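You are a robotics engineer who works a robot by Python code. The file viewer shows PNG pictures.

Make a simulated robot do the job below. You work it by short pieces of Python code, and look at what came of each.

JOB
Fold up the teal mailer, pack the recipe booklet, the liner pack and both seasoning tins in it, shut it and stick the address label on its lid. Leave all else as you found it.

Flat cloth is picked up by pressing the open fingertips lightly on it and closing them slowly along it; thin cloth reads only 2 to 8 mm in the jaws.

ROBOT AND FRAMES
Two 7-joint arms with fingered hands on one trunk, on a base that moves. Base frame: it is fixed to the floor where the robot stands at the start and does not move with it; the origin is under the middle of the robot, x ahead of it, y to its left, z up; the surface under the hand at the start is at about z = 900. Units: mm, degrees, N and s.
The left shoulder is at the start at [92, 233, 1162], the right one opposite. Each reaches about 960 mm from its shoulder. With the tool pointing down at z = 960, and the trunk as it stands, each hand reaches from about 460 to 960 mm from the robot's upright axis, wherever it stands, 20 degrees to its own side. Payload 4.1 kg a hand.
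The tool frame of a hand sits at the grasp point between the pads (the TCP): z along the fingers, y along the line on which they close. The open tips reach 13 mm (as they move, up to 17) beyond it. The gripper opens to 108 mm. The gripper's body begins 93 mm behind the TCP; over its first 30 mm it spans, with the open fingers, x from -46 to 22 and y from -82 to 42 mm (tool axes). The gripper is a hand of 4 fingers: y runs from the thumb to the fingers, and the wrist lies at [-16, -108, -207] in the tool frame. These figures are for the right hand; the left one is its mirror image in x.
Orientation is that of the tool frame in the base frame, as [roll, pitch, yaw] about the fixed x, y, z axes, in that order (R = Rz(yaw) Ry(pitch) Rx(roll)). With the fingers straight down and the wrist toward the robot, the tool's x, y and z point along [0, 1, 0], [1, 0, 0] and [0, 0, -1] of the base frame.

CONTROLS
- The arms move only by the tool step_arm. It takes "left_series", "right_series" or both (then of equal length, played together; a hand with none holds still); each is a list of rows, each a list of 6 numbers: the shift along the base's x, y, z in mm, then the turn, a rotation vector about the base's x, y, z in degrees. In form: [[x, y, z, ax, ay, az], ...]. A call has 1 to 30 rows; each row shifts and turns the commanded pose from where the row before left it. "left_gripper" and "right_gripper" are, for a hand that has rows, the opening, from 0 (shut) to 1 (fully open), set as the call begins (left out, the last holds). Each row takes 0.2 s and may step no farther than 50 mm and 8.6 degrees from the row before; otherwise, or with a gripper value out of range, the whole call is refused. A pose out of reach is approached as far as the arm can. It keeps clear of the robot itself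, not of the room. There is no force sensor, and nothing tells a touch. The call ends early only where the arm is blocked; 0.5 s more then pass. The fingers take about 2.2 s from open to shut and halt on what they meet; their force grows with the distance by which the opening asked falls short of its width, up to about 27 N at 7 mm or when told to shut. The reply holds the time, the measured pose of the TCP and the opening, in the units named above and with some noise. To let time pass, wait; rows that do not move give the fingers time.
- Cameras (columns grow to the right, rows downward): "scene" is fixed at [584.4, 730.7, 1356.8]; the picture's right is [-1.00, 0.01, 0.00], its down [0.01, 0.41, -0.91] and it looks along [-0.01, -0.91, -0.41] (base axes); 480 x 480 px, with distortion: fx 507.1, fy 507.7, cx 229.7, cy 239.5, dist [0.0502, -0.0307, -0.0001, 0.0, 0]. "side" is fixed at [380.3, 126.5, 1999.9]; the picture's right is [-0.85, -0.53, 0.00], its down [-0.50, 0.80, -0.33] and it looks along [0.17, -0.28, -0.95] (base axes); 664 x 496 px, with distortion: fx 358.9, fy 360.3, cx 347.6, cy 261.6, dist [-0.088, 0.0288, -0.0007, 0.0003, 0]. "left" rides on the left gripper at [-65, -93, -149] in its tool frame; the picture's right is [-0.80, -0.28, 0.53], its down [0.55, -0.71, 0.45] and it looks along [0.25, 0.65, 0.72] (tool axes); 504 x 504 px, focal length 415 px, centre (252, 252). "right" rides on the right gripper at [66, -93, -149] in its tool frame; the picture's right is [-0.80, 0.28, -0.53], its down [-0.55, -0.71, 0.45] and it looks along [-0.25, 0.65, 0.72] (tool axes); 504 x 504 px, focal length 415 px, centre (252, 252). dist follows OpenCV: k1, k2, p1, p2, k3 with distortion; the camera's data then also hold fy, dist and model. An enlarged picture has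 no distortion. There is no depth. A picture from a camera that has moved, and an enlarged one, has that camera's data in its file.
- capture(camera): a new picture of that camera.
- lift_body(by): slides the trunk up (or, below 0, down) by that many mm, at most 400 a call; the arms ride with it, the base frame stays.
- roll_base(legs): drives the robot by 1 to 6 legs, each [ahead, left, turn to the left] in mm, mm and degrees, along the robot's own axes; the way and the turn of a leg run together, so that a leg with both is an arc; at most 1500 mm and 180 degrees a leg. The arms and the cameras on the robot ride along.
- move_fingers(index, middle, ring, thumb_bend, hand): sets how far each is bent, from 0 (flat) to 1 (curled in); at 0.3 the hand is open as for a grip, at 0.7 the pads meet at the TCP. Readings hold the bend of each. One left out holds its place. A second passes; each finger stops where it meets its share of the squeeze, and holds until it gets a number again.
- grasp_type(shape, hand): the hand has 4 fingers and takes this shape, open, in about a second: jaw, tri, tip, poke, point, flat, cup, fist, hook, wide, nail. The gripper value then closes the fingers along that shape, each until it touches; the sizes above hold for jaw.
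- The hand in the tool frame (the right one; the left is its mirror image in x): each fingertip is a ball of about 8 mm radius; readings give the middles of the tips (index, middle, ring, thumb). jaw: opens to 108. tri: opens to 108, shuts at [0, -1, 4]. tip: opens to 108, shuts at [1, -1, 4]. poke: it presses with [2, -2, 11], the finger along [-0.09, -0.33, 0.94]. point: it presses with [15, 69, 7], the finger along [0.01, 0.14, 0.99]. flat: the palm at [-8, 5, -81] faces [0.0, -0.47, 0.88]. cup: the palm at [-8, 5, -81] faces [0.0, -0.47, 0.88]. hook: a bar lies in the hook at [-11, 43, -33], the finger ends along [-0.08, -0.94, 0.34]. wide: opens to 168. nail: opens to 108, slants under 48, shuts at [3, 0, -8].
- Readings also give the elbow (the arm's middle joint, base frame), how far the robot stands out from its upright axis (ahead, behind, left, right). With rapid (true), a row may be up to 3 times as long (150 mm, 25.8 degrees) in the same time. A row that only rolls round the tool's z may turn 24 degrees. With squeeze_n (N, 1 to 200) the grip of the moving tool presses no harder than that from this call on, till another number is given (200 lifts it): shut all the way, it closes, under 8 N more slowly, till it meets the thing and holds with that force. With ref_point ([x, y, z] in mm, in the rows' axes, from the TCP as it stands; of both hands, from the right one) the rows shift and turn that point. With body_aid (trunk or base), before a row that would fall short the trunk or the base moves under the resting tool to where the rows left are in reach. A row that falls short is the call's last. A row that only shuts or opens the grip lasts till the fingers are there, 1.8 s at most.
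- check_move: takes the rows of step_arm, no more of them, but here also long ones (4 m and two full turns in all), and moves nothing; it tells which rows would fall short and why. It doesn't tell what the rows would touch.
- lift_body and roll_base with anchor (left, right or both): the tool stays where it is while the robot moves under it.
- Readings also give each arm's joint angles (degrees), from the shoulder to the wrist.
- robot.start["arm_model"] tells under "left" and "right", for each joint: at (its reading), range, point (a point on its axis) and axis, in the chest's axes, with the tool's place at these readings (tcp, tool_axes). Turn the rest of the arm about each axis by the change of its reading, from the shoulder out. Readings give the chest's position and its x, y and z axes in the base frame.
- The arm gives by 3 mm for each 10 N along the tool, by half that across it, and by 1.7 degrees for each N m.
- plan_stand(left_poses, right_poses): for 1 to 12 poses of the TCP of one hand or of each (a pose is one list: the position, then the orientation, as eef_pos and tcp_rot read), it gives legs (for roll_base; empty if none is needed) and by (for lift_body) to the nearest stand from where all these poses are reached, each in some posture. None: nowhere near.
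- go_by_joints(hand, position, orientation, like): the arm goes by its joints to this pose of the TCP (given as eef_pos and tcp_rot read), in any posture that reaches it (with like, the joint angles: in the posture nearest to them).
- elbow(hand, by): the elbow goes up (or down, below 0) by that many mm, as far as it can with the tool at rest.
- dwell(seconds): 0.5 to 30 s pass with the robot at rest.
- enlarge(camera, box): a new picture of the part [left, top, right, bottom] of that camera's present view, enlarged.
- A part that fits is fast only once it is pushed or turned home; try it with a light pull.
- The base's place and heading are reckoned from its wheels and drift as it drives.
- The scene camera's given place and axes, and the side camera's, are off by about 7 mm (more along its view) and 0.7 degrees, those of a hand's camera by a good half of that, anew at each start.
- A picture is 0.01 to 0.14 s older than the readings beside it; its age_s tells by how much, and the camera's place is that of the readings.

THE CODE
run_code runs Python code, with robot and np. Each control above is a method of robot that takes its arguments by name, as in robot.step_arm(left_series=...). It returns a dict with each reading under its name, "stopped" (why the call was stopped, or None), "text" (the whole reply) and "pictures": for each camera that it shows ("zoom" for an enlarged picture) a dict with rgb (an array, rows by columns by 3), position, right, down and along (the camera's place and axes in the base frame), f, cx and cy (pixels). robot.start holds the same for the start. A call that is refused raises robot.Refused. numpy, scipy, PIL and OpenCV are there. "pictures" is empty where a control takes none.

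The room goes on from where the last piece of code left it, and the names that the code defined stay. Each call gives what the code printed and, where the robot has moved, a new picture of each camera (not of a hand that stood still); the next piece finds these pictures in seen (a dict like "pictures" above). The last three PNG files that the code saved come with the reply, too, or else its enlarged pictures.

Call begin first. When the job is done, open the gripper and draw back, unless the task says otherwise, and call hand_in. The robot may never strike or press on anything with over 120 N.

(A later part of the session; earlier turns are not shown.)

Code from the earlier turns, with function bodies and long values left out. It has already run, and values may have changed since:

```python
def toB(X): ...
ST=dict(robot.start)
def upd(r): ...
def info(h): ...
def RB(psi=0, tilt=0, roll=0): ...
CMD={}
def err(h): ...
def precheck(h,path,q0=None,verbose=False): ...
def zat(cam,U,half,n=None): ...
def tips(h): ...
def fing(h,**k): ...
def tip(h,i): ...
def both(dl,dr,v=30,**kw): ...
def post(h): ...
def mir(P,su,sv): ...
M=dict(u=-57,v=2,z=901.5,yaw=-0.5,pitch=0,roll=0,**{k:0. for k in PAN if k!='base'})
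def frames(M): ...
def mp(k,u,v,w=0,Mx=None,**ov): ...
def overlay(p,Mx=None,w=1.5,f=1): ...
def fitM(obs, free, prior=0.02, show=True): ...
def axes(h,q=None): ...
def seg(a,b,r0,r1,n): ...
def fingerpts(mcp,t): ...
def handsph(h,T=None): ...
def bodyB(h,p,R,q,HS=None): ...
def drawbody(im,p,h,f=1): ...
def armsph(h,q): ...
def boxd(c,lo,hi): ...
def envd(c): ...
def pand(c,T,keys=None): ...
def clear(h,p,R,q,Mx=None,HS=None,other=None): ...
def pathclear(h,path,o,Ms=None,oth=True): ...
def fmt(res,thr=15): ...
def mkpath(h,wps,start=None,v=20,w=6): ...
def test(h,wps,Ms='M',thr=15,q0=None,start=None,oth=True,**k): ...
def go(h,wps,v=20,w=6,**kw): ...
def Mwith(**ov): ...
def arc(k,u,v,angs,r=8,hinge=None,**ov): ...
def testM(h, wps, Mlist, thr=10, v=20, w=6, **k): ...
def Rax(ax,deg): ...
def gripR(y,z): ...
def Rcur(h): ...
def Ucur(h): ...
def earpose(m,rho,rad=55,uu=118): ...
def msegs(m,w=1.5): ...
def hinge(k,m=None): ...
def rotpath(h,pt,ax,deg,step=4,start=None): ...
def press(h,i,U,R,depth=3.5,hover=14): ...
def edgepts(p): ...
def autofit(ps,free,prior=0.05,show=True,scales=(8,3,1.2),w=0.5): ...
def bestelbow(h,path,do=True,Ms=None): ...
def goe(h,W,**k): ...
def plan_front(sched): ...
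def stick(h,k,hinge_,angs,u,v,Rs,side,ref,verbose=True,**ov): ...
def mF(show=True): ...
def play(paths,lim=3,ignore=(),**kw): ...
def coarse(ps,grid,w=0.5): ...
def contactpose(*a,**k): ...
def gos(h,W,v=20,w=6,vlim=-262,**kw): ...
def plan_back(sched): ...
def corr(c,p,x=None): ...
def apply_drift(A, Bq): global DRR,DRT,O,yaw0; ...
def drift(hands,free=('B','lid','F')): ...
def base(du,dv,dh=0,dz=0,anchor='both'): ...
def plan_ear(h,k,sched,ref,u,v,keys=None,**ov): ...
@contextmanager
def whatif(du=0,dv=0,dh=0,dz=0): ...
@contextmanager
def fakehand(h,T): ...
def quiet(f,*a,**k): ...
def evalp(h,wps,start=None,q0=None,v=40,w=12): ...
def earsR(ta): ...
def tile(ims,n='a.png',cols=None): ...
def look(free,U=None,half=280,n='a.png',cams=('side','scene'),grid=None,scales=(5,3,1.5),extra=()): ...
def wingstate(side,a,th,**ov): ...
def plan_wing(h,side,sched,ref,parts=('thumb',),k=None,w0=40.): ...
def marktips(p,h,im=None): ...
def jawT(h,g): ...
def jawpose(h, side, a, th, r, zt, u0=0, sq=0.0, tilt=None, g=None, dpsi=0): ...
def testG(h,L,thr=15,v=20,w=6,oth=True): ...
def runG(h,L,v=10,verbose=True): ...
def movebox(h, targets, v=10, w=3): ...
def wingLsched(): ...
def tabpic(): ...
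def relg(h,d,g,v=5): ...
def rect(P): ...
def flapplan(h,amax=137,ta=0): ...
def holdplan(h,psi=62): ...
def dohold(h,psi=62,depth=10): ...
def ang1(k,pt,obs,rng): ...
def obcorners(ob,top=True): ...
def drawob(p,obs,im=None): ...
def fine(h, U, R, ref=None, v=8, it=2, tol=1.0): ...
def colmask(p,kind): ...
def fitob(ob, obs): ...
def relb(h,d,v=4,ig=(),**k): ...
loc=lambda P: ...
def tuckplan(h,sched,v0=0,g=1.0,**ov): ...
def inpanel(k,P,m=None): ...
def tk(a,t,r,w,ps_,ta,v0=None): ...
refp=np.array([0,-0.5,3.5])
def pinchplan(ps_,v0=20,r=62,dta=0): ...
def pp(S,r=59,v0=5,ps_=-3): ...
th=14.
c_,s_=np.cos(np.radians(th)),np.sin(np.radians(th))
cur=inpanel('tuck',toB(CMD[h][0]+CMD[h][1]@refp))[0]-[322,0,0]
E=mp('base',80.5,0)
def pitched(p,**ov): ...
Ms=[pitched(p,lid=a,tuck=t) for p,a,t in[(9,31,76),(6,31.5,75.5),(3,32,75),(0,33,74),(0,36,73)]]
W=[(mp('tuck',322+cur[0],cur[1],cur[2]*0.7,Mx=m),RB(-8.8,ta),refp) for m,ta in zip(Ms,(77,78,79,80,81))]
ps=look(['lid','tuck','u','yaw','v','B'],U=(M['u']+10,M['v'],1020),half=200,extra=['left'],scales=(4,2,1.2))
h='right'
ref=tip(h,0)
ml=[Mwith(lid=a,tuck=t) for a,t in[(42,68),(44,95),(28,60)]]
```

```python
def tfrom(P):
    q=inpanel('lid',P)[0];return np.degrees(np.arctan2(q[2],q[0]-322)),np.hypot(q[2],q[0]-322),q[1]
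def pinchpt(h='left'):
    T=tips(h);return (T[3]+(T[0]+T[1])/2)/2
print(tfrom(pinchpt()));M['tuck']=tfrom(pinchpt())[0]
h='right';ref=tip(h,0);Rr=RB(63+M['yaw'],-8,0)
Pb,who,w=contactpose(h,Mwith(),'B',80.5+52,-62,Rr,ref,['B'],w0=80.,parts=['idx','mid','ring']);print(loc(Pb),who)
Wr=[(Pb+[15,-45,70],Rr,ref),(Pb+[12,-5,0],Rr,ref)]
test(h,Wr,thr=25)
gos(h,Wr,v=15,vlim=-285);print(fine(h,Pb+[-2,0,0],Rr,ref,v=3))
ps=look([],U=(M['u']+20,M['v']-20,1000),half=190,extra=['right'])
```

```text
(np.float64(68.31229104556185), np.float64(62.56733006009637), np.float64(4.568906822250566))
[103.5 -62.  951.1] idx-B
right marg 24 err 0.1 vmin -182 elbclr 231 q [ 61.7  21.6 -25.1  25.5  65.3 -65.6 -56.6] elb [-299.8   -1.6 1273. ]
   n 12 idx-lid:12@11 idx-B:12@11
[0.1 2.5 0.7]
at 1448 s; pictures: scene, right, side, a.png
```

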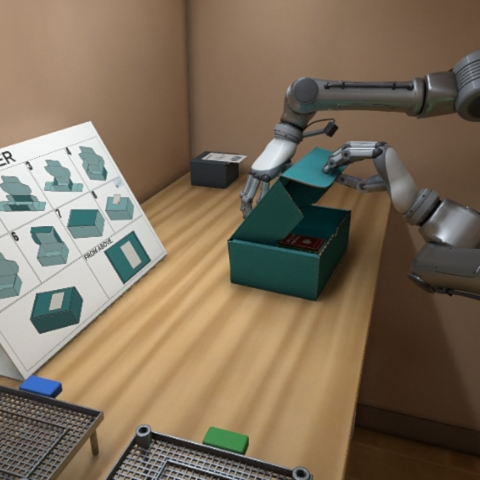

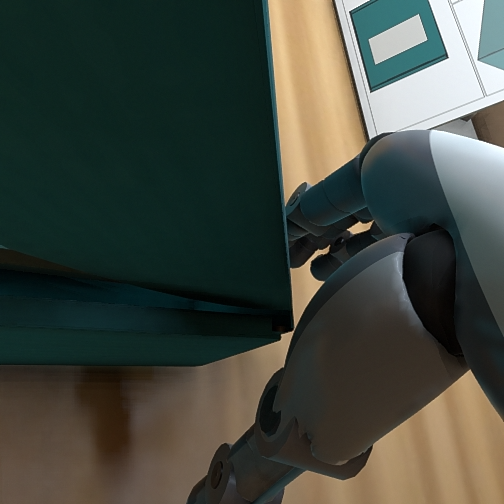

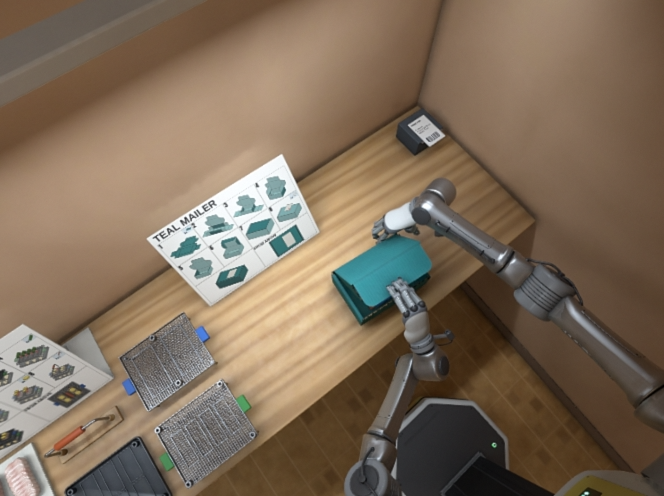

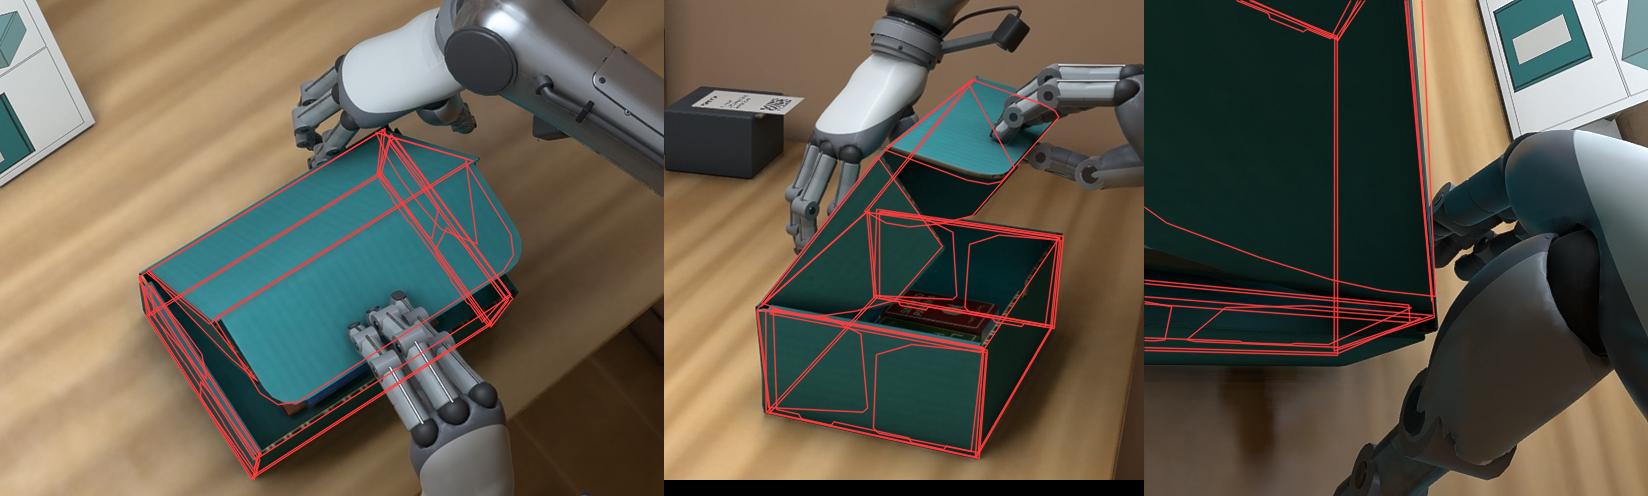

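```python
M['v']=164.5;autofit(ps[:2],['u','v','yaw','lid','B'],scales=(2,1))
h='left';cur=inpanel('tuck',toB(CMD[h][0]+CMD[h][1]@refp))[0]-[322,0,0];print(cur)
Ms=[Mwith(lid=a,tuck=t) for a,t in[(44,76),(45,85),(46,93),(46,100)]]
W=[(mp('tuck',322+cur[0]+1,cur[1],0,Mx=m),RB(-8.8,ta),refp) for m,ta in zip(Ms,(84,87,90,92))]
testM(h,W,Ms,thr=15)
go(h,W,v=4);print(err(h),err('right'));info(h)
M.update(lid=46,tuck=92)
ps=look(['lid','tuck','u','yaw','v','B'],U=(M['u']+10,M['v'],1000),half=180,extra=['left'],scales=(4,2,1.2));print(inpanel('tuck',tips(h))-[322,0,0],tfrom(pinchpt()))
tile([p['rgb'] for p in ps],'b.png')
```

```text
{'u': -25.4, 'v': 167.9, 'yaw': -5.3, 'lid': 42.2, 'B': 83.1} med 0.27 inl 0.72 n 814
[60.3  5.9 -6. ]
left marg 21 err 0.0 vmin 219 elbclr 155 q [ 45.   -1.6 -83.9  33.7 -90.3 -85.4 147.9] elb [-426.5  455.3 1131.9]
   n 4 idx-tuck:-7@3 ring-tuck:-6@3 mid-tuck:-6@3 thumb-tuck:-4@3 wrist-table:13@3 fore-table:14@3
(array([-4.5, -0.1,  4.3]), array([ 0.1, -1.6,  0.2])) (array([ 1.8, -0.9,  0.1]), array([ 0. , -0.1, -1.1]))
left [403.6, -151.9, 1065.5] [86.4, -0.3, 61.6] w 0.9 jaw [0.67, 0.7, 0.71, 0.67] [[-8.7, 4.6, 4.6], [10.3, 9.1, 4.0], [27.0, 5.4, 0.7], [0.2, -16.1, 4.1]]
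{'lid': 48.0, 'tuck': 96.0, 'u': -22.9, 'yaw': -6.5, 'v': 167.8, 'B': 82.4} med 0.31 inl 0.74 n 938
[[ 56.2  -4.7  -8.9]
 [ 53.   14.3 -12.2]
 [ 57.5  31.1 -11.3]
 [ 70.3   4.3   6.2]] (np.float64(93.99604420734369), np.float64(62.48829424007733), np.float64(4.536851988538671))
at 1451 s; pictures: scene, left, side, a.png, b.png
```

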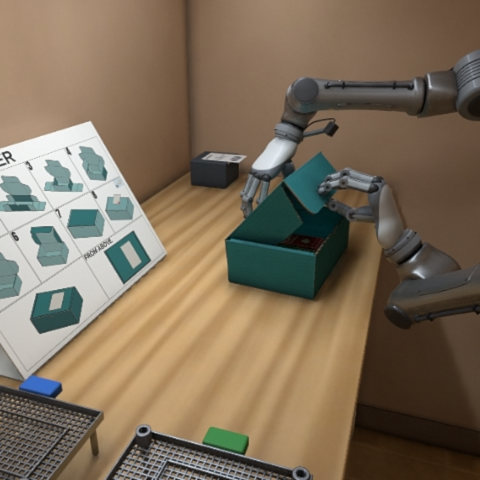

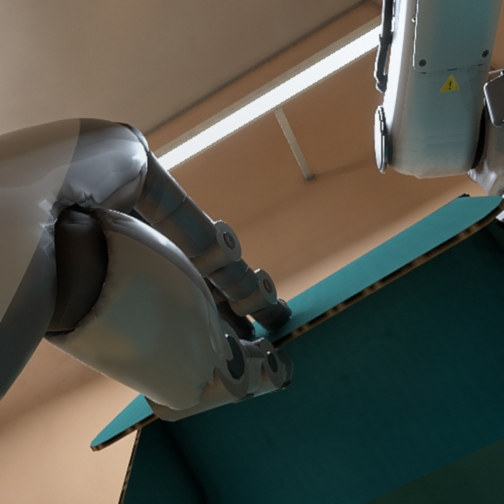

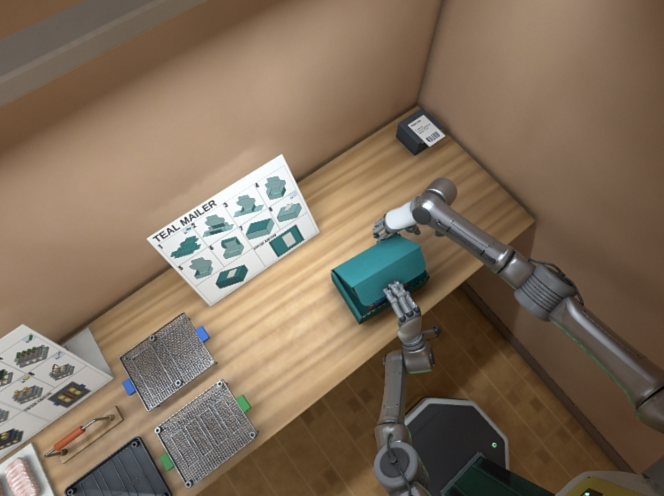

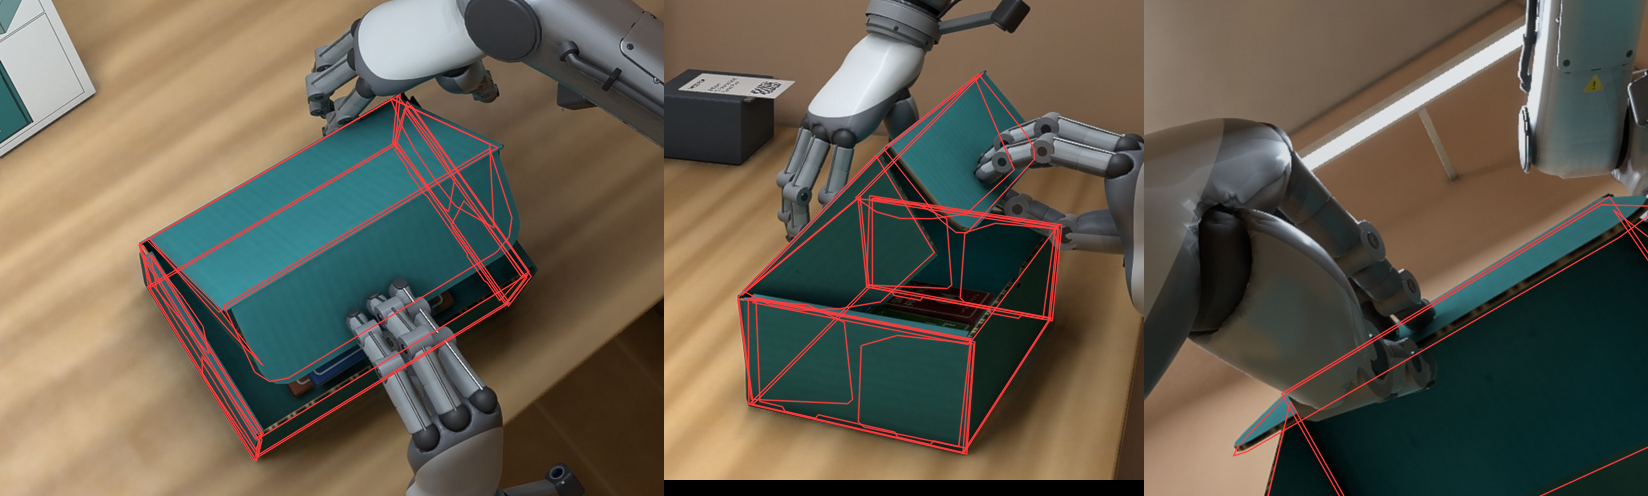

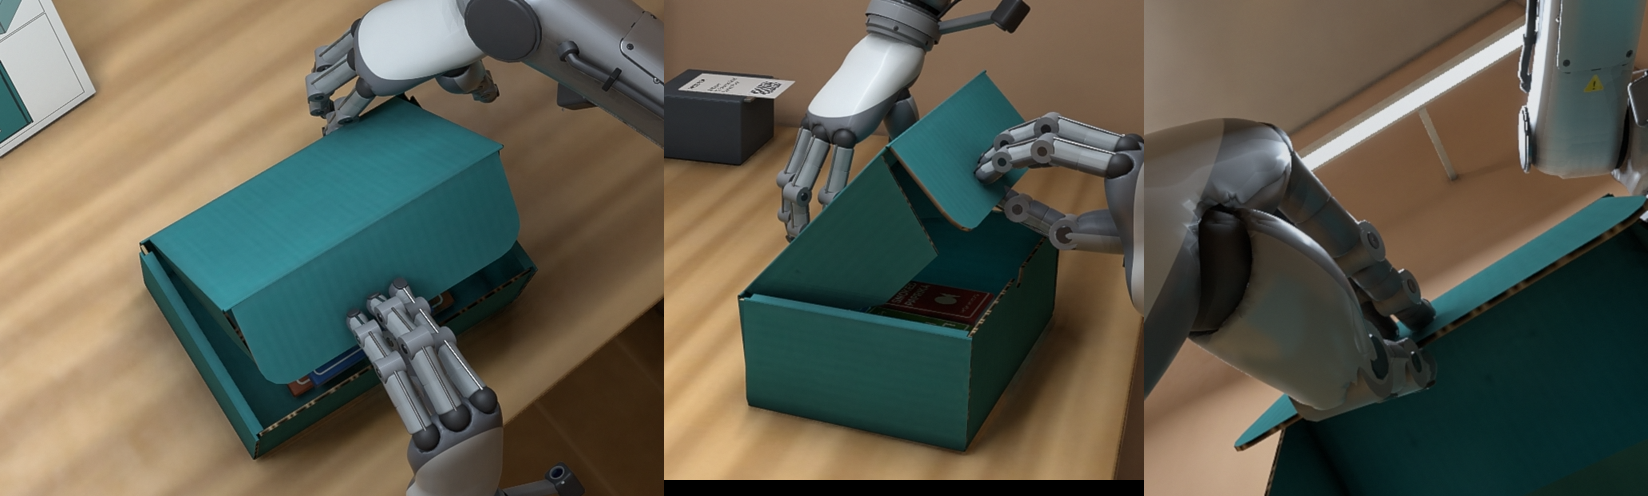

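```python
h='left';M['tuck']=93
fing(h,thumb_bend=0.48);upd(robot.dwell(seconds=1));info(h);print(err(h),err('right'))
ps=look(['lid','tuck','u','yaw','v','B'],U=(M['u']+10,M['v'],1000),half=180,extra=['left'],scales=(4,2,1.2));print(inpanel('tuck',tips(h))-[322,0,0])
tile([p['rgb'] for p in ps],'b.png')
```

```text
left [406.5, -155.1, 1059.9] [87.8, -0.2, 61.2] w 33.8 fingers [0.67, 0.7, 0.71, 0.52] [[-8.7, 4.6, 4.6], [10.3, 9.1, 4.0], [27.0, 5.4, 0.7], [4.0, -41.3, 3.1]]
(array([-0.7, -2.2, -1.3]), array([ 0.2, -0.2, -0.2])) (array([2.4, 0.9, 1.3]), array([ 0.3, -0.2, -0.4]))
{'lid': 46.8, 'tuck': 102.8, 'u': -23.9, 'yaw': -7.7, 'v': 167.1, 'B': 83.3} med 0.39 inl 0.78 n 1133
[[56.3 -6.6 -6.8]
 [52.9 12.4 -9.8]
 [57.6 29.2 -9.7]
 [92.6  6.2 21.3]]
at 1453 s; pictures: scene, left, side, a.png, b.png
```

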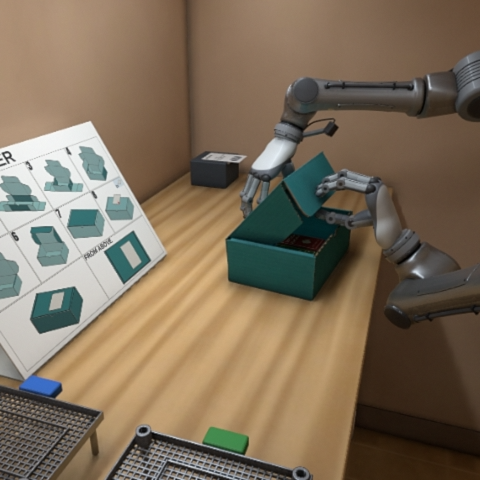

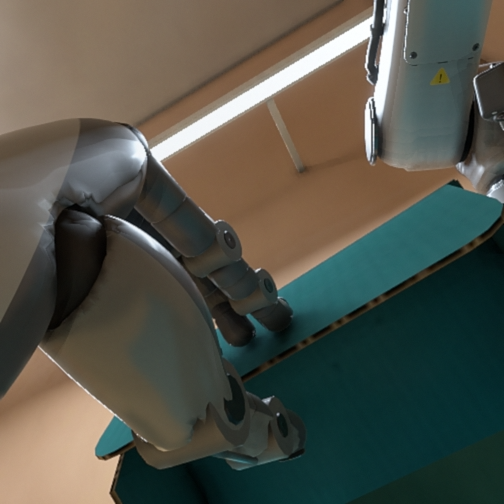

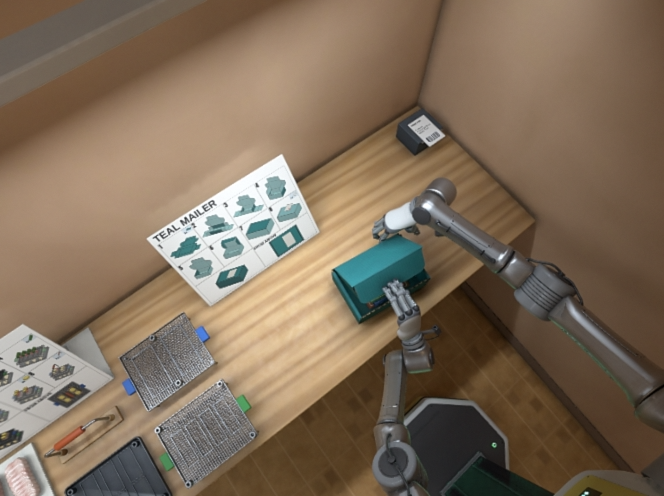

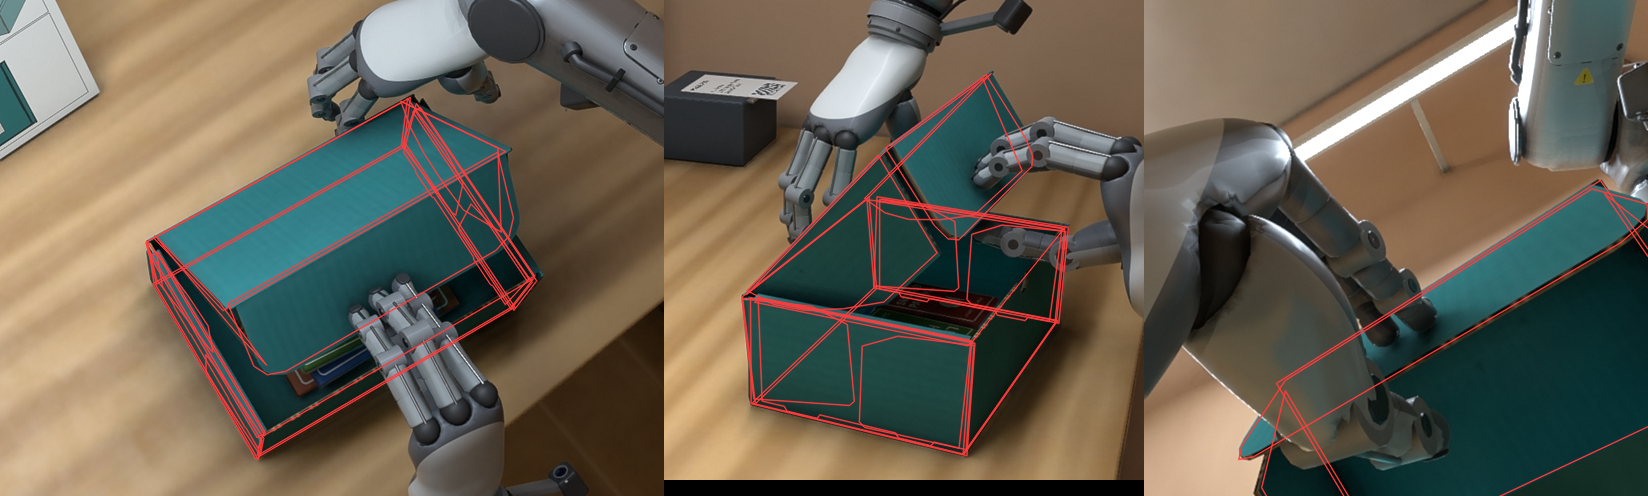

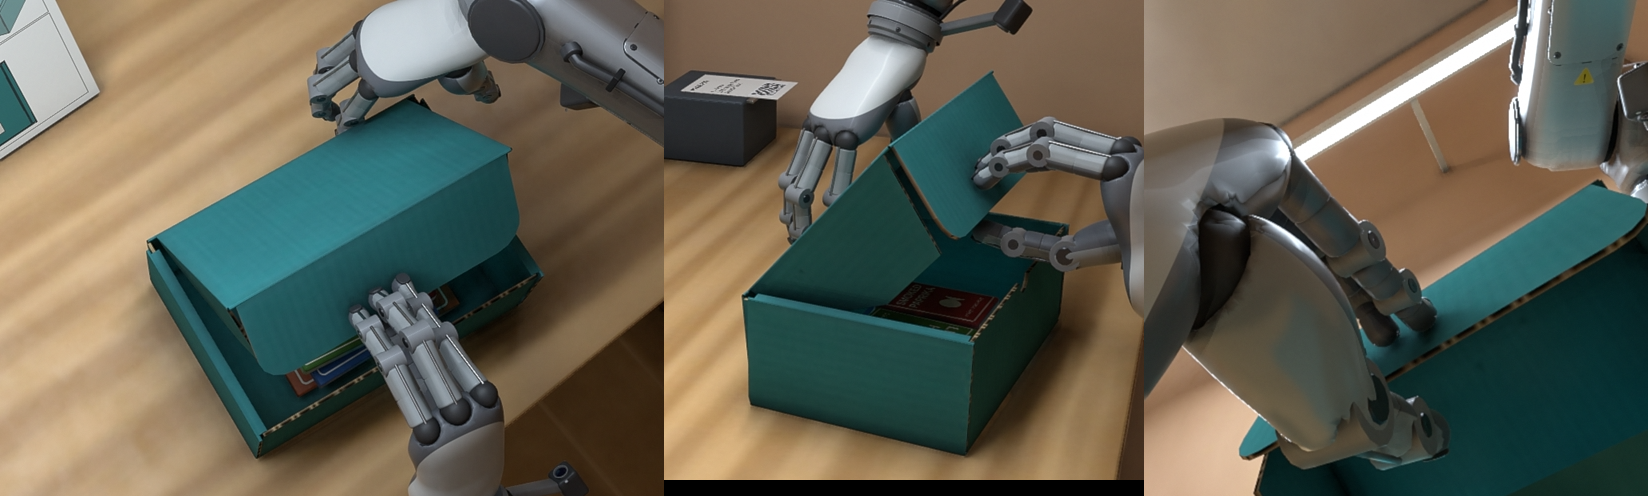

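```python
h='left';M['tuck']=102
TT=np.array(ST[h+'_fingertips'])[:3];reff=TT.mean(0)
Pc=inpanel('tuck',toB(CMD[h][0]+TT@CMD[h][1].T));w0=Pc[:,2].max();c0=Pc.mean(0);print(Pc-[322,0,0])
rel0=92-(M['B']-90+M['lid']+M['tuck'])
def facepose(a,t,ta,ps_=-8.8,dw=0):
    m=Mwith(lid=a,tuck=t);R=RB(ps_,ta);Rt,tt=frames(m)['tuck']
    r=c0[0]+8*np.radians((ta-(M['B']-90+a+t))-rel0)
    w=w0+dw-(((TT-reff)@R.T)@Rt[:,2]).max()
    return (mp('tuck',r,c0[1],w,Mx=m),R,reff),m
S=[facepose(*s) for s in[(47,102,84),(48,102,75),(50,102,66),(53,102,58),(57,102,51),(61,102,46),(64,102,43)]]
testM(h,[s[0] for s in S],[s[1] for s in S],thr=25,v=6,w=3)
for s in S: print(np.round(loc(s[0][0]),1),inpanel('base',mp('tuck',399.7,0,Mx=s[1])))
```

```text
[[55.1 -4.4 -6.4]
 [51.8 14.7 -9.5]
 [56.6 31.4 -9.4]]
left marg 23 err 0.2 vmin 220 elbclr 159 q [ 38.1   9.6 -71.9  79.8 -44.2 -61.5  93.7] elb [-444.8  536.7 1112.5]
   n 21 idx-tuck:-3@6 mid-tuck:-3@18 ring-tuck:1@0 thumb-tuck:5@11 thumb-F:14@19 wrist-table:19@0 fore-table:20@0 ring-lid:22@19 mid-lid:23@19
[ -50.7   13.9 1068. ] [[-59.   -0.  142.2]]
[ -51.1   13.9 1066.6] [[-60.   -0.  139.6]]
[ -52.8   13.9 1062.7] [[-61.8   0.  134.3]]
[ -55.6   13.9 1056.3] [[-64.3  -0.  126.3]]
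[ -59.7   13.9 1047.4] [[-66.9   0.  115.4]]
[ -63.6   13.9 1038. ] [[-68.7   0.  104.3]]
[ -66.    13.9 1030.8] [[-69.6  -0.   96. ]]
at 1453 s; pictures: none, as the robot has not moved
```

```python
go(h,[s[0] for s in S],v=6,w=3);print(err(h),err('right'));info(h)
M.update(lid=64,tuck=102)
ps=look(['lid','tuck','u','yaw','v','B'],U=(M['u']-20,M['v'],990),half=170,extra=['left'],scales=(4,2,1.2));print(inpanel('tuck',tips(h))-[322,0,0],inpanel('base',mp('tuck',399.7,0)))
tile([p['rgb'] for p in ps],'b.png')
```

```text
(array([-1.3, -2. , -1. ]), array([-0. ,  0. , -0.3])) (array([2.1, 0.8, 0.9]), array([ 0.2, -0.1, -0.4]))
left [389.3, -146.0, 1027.7] [137.0, 0.0, 61.1] w 31.8 fingers [0.69, 0.7, 0.71, 0.52] [[-9.1, 2.6, 4.8], [10.8, 7.5, 4.7], [27.0, 5.4, 0.7], [4.0, -41.3, 3.1]]
{'lid': 63.1, 'tuck': 100.4, 'u': -23.9, 'yaw': -7.6, 'v': 167.0, 'B': 83.4} med 0.26 inl 0.79 n 926
[[ 53.1  -6.6  -7.6]
 [ 48.4  13.2  -5.3]
 [ 48.5  29.5  -9.4]
 [ 92.4   7.4 -26.7]] [[-71.7  -0.   98.8]]
at 1458 s; pictures: scene, left, side, a.png, b.png
```

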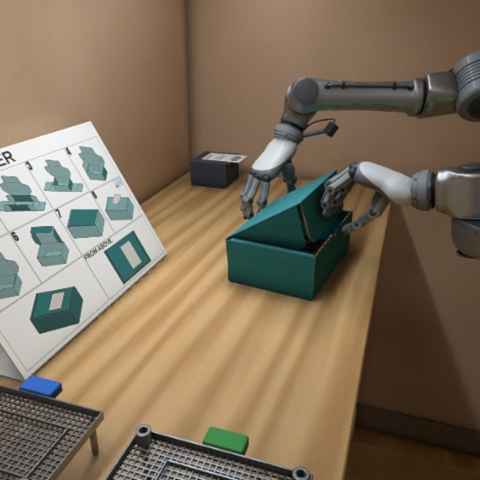

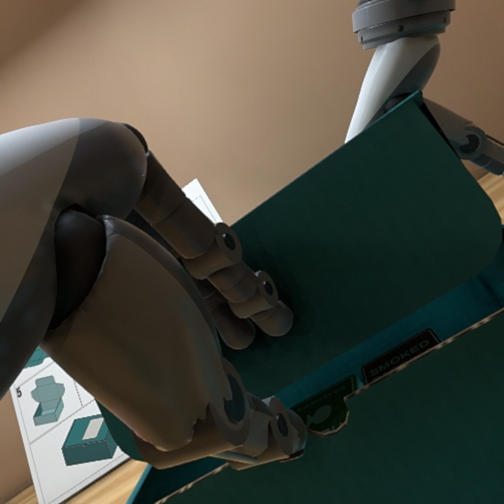

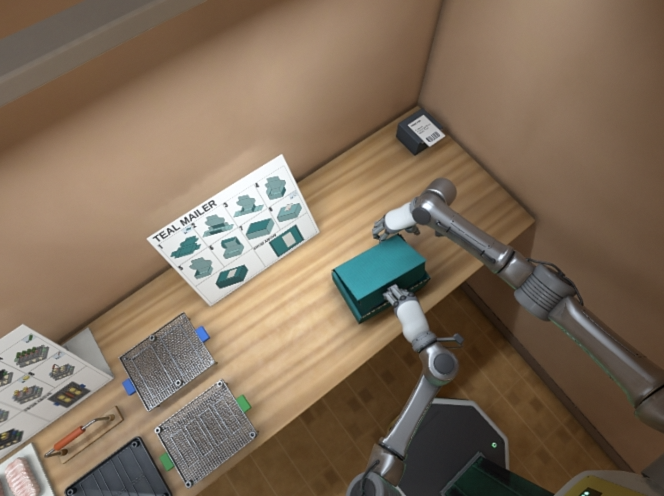

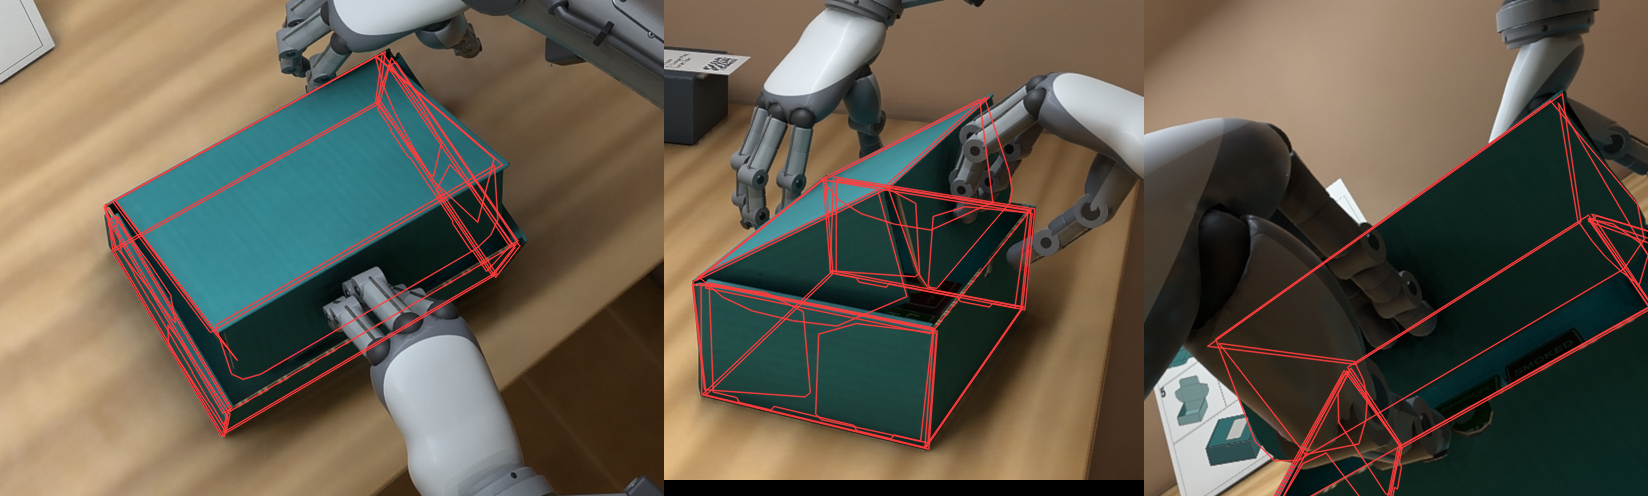

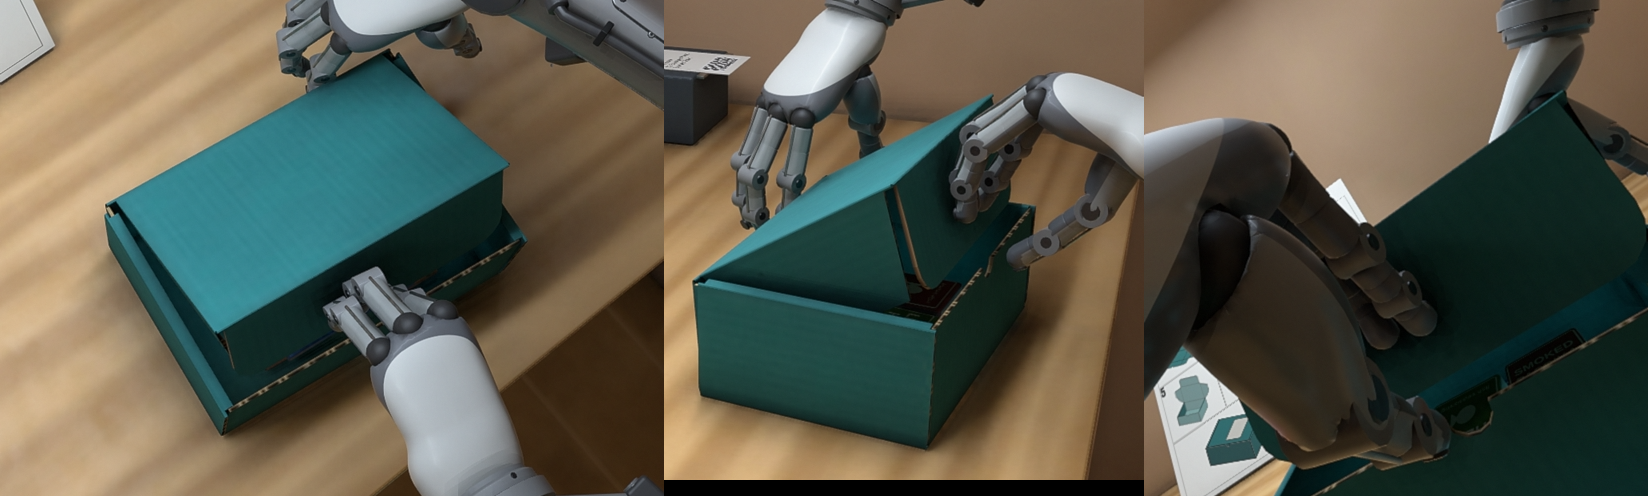

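```python
M.update(lid=46.8,tuck=102)
S=[facepose(*s) for s in[(68,103,42),(72,103,42),(75,102,43),(77,101,44)]]
testM(h,[s[0] for s in S],[s[1] for s in S],thr=25,v=6,w=3)
for s in S: print(np.round(loc(s[0][0]),1),inpanel('base',mp('tuck',399.7,0,Mx=s[1])))
go(h,[s[0] for s in S],v=4,w=3);print(err(h),err('right'));info(h)
M.update(lid=76,tuck=99)
ps=look(['lid','tuck','u','yaw','v','B'],U=(M['u']-20,M['v'],980),half=160,extra=['left'],scales=(4,2,1.2));print(inpanel('tuck',tips(h))-[322,0,0],inpanel('base',mp('tuck',399.7,0)))
tile([p['rgb'] for p in ps],'b.png')
```

```text
left marg 32 err 0.1 vmin 223 elbclr 177 q [ 37.2   9.2 -75.1  74.7 -48.8 -60.4 101. ] elb [-451.6  535.5 1107.4]
   n 7 mid-tuck:-2@4 idx-F:-1@6 idx-tuck:1@1 ring-tuck:2@4 ring-F:4@6 mid-F:5@6 thumb-F:13@0 ring-lid:14@4 mid-lid:18@2 idx-lid:22@4 thumb-tuck:25@0
[ -68.5   13.9 1019.8] [[-69.1   0.   83.9]]
[ -70.6   13.9 1009.2] [[-68.7   0.   72.8]]
[ -72.3   13.9 1001.2] [[-69.3  -0.   64.7]]
[-73.5  13.9 995.8] [[-69.9  -0.   59.3]]
(array([ 1. , -0.7,  0. ]), array([0. , 0.1, 0. ])) (array([1.2, 2.7, 0.4]), array([ 0.2, -0.1, -0.5]))
left [385.1, -142.4, 993.6] [136.1, 0.0, 61.4] w 34.1 fingers [0.68, 0.71, 0.71, 0.52] [[-8.7, 4.3, 5.1], [9.8, 6.2, 3.1], [27.0, 5.4, 0.7], [4.0, -41.3, 3.1]]
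{'lid': 73.6, 'tuck': 95.0, 'u': -22.8, 'yaw': -8.8, 'v': 167.2, 'B': 82.8} med 0.43 inl 0.77 n 1088
[[ 58.7  -6.9  -2. ]
 [ 56.1  11.6  -2.9]
 [ 55.7  28.8  -5.4]
 [ 98.3   5.8 -24.8]] [[-78.1  -0.   72.8]]
at 1461 s; pictures: scene, left, side, a.png, b.png
```

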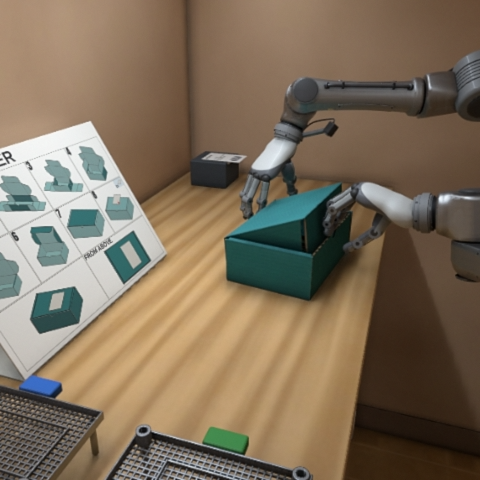

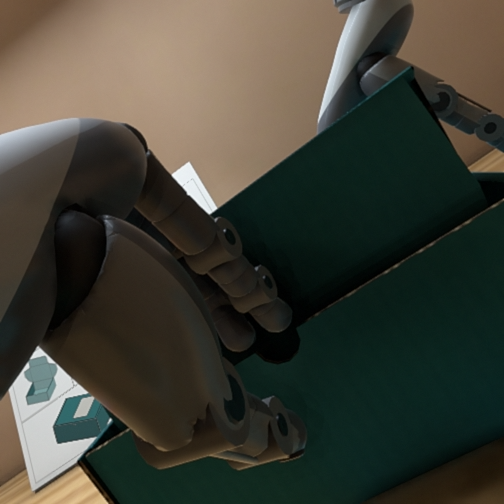

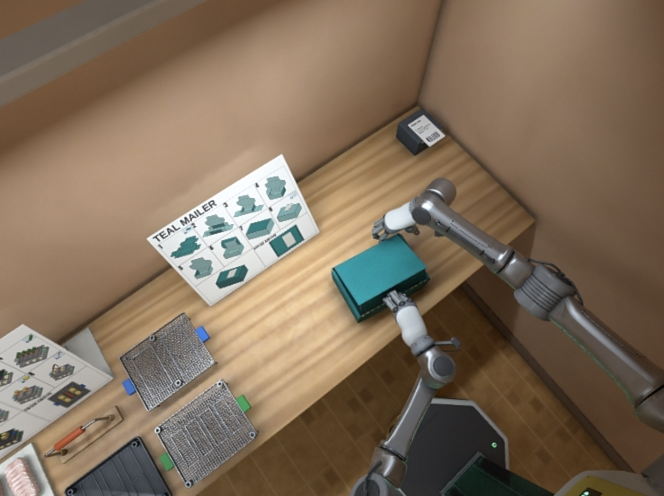

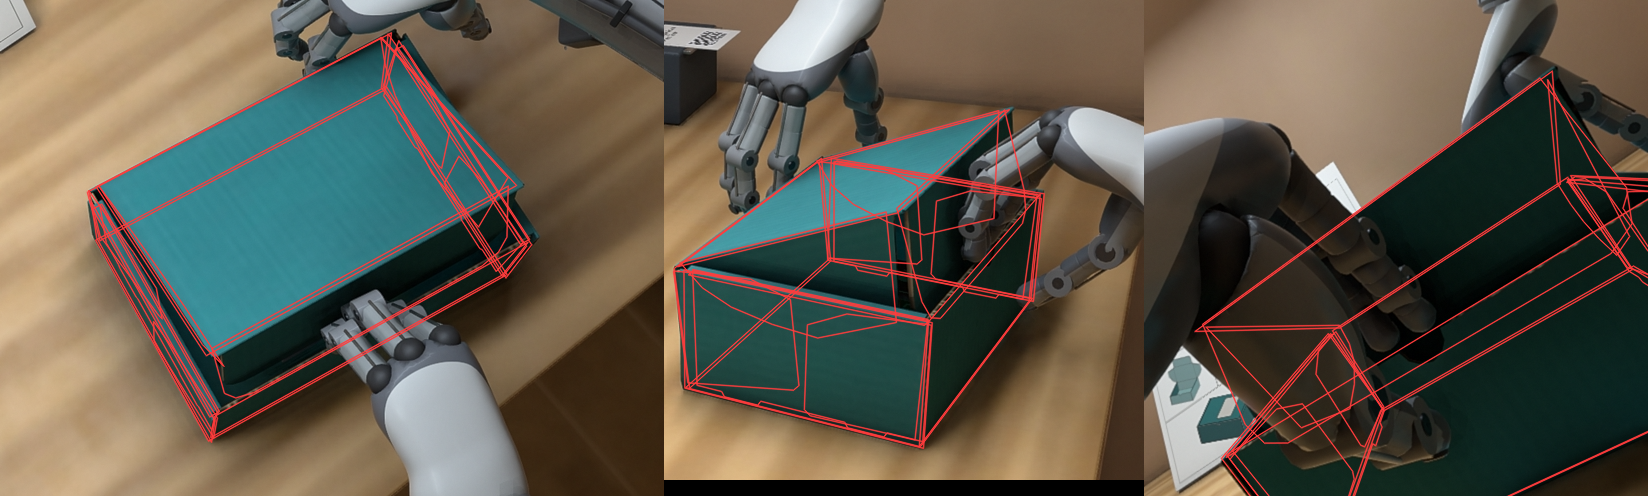

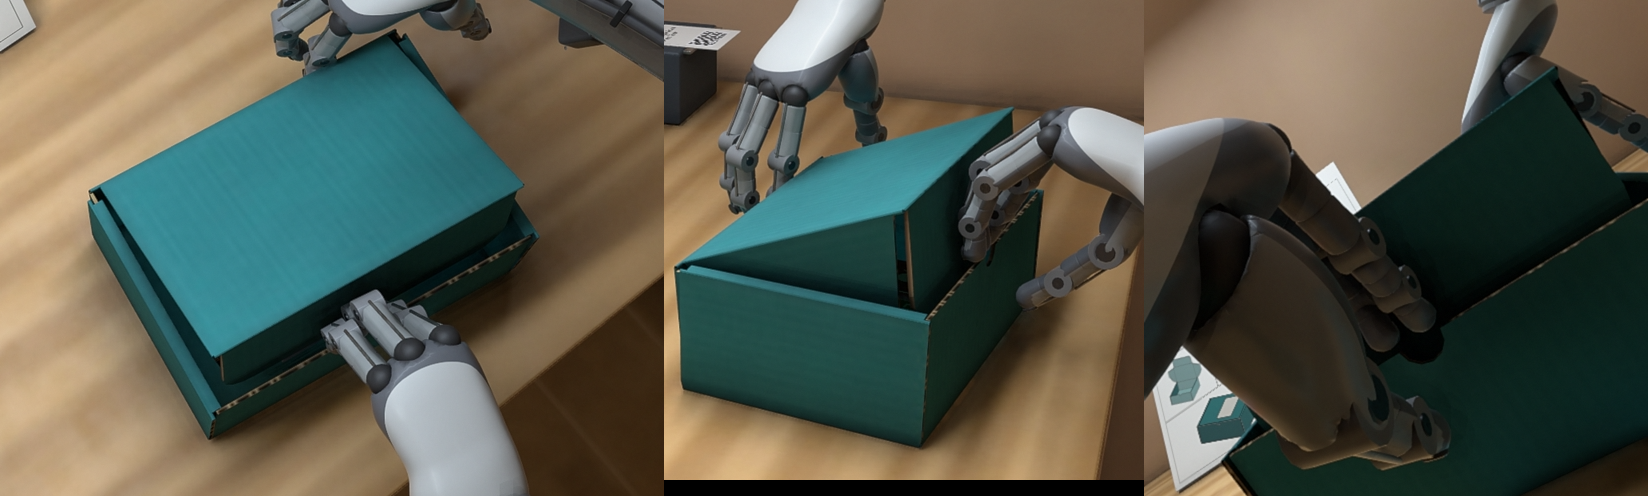

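```python
h='right';M.update(lid=74.5,tuck=100);ref=(tip(h,0)+tip(h,1))/2;Rr=RB(52,-10,0)
def lidpose(a,ul=285,v0=-30,R=Rr,dw=0,**ov):
    m=Mwith(lid=a,**ov);P,who,w=contactpose(h,m,'lid',ul,v0,R,ref,['lid'],w0=60.,parts=['idx','mid','ring']);return (P+[0,0,-dw],R,ref),m,who
wp,m,who=lidpose(74.5);print(loc(wp[0]),who)
U0=toB(CMD[h][0]+CMD[h][1]@ref)
Wr=[(U0+[14,0,0],None,ref),(U0+[16,0,70],Rr,ref),(np.r_[U0[:2],1075],Rr,ref),(np.r_[wp[0][:2],1075],Rr,ref),(wp[0]+[0,0,10],Rr,ref)]
test(h,Wr+[wp],thr=30)
go(h,Wr[:1],v=3);
p1=zat('scene',(M['u']-20,M['v'],980),160)
gos(h,Wr[1:4],v=15,vlim=-285)
ps=look(['lid','u','yaw','v','B'],U=(M['u']-20,M['v'],980),half=160,extra=['left'],scales=(4,2,1.2))
tile([p1['rgb'],ps[1]['rgb'],ps[2]['rgb']],'b.png')
```

```text
[ -15.2  -30.  1043. ] idx-lid
right marg 21 err 0.1 vmin -93 elbclr 158 q [ 36.4  28.4 -20.2  96.1  49.2 -90.6 -12.3] elb [-404.1  -91.3 1158.2]
   n 18 idx-lid:0@17 mid-lid:7@17 idx-B:8@0 ring-lid:17@17 idx-tuck:20@17 thumb-lid:25@17 mid-B:27@0 thumb-tuck:29@17 thumb-DR:29@17
{'lid': 71.6, 'u': -18.5, 'yaw': -9.2, 'v': 166.5, 'B': 82.6} med 0.39 inl 0.77 n 1202
at 1468 s; pictures: scene, right, side, a.png, b.png
```

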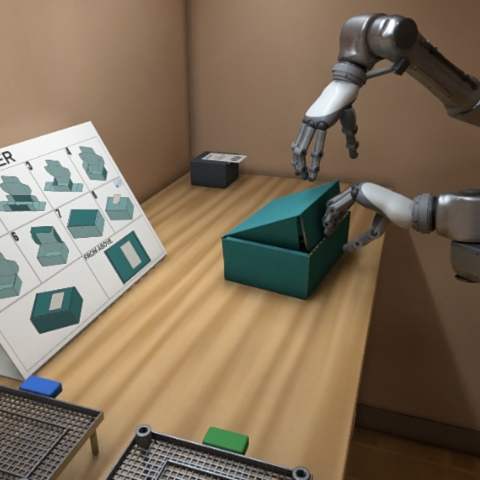

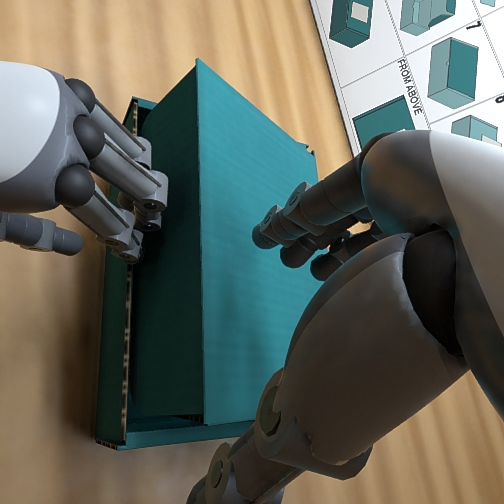

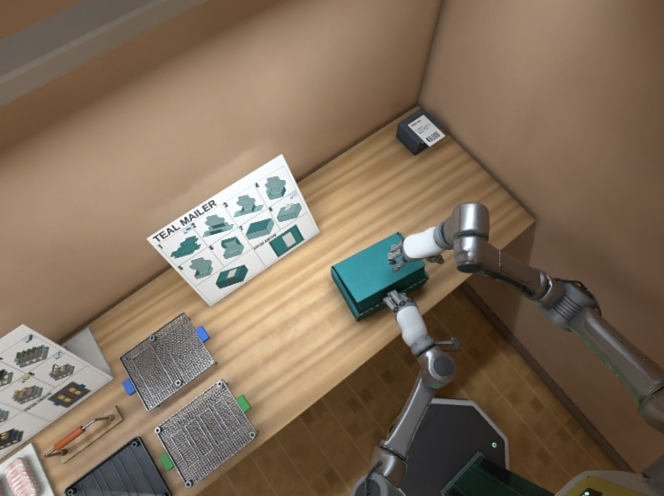

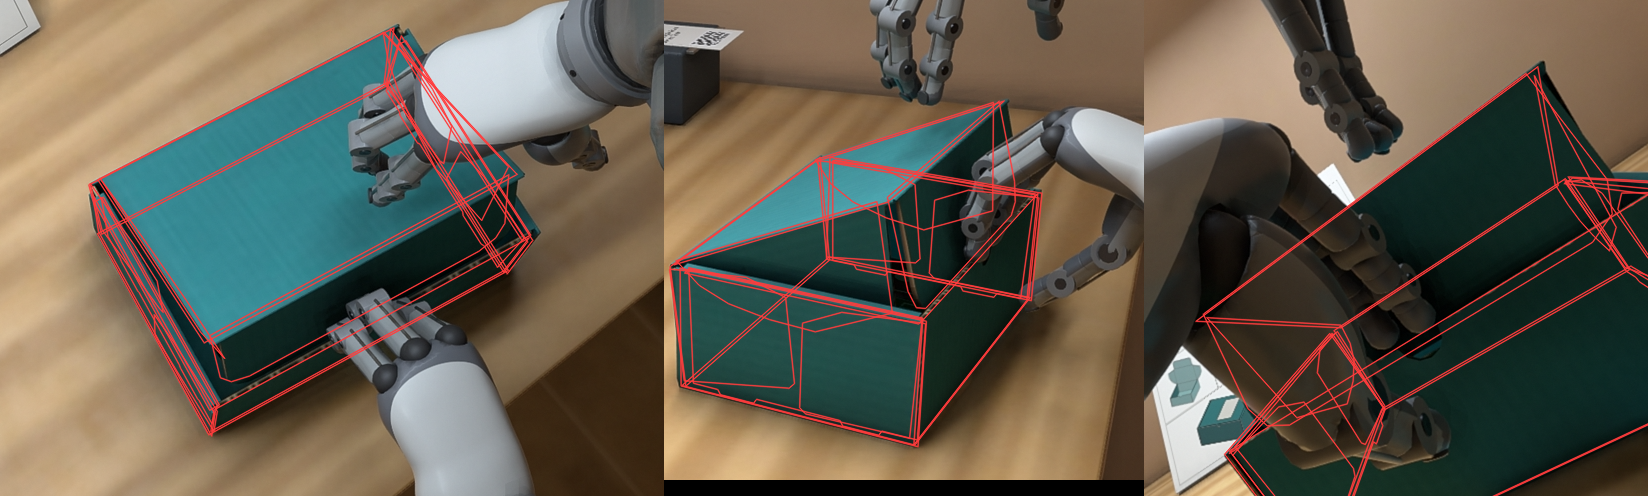

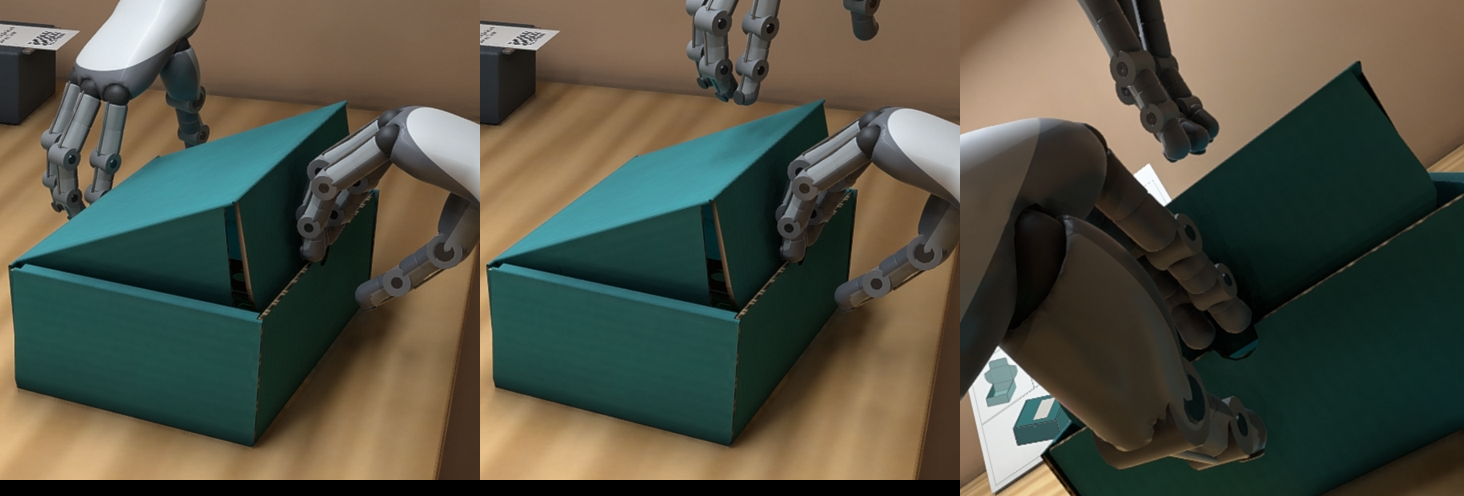

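```python
h='right'
go(h,[lidpose(71.6)[0]],v=8);go(h,[lidpose(a)[0] for a in(75,78)],v=3)
relb('left',[-20,2,6],v=4);relb('left',[-60,30,30],v=15)
p1=zat('scene',(M['u']-20,M['v'],980),160)
go(h,[lidpose(a)[0] for a in(82,86,90)],v=4);print(err(h));info(h)
M.update(lid=89,tuck=95)
ps=look(['lid','u','yaw','v','B','F'],U=(M['u']-20,M['v'],970),half=160,extra=['left'],scales=(4,2,1.2))
tile([p1['rgb'],ps[1]['rgb'],ps[2]['rgb']],'b.png')
```

```text
(array([-0.3,  2.7,  0.1]), array([ 0.4, -0.2, -0.1]))
right [373.5, -223.6, 1024.9] [-170.4, -0.1, 122.1] w 104.9 jaw [0.3, 0.3, 0.3, 0.32] [[8.9, 61.5, 4.1], [-10.4, 61.5, 4.6], [-27.0, 62.2, 0.4], [-6.9, -61.0, 1.6]]
{'lid': 85.7, 'u': -17.2, 'yaw': -9.1, 'v': 166.4, 'B': 84.8, 'F': 86.9} med 0.21 inl 0.85 n 1052
at 1475 s; pictures: scene, right, left, side, a.png, b.png
```

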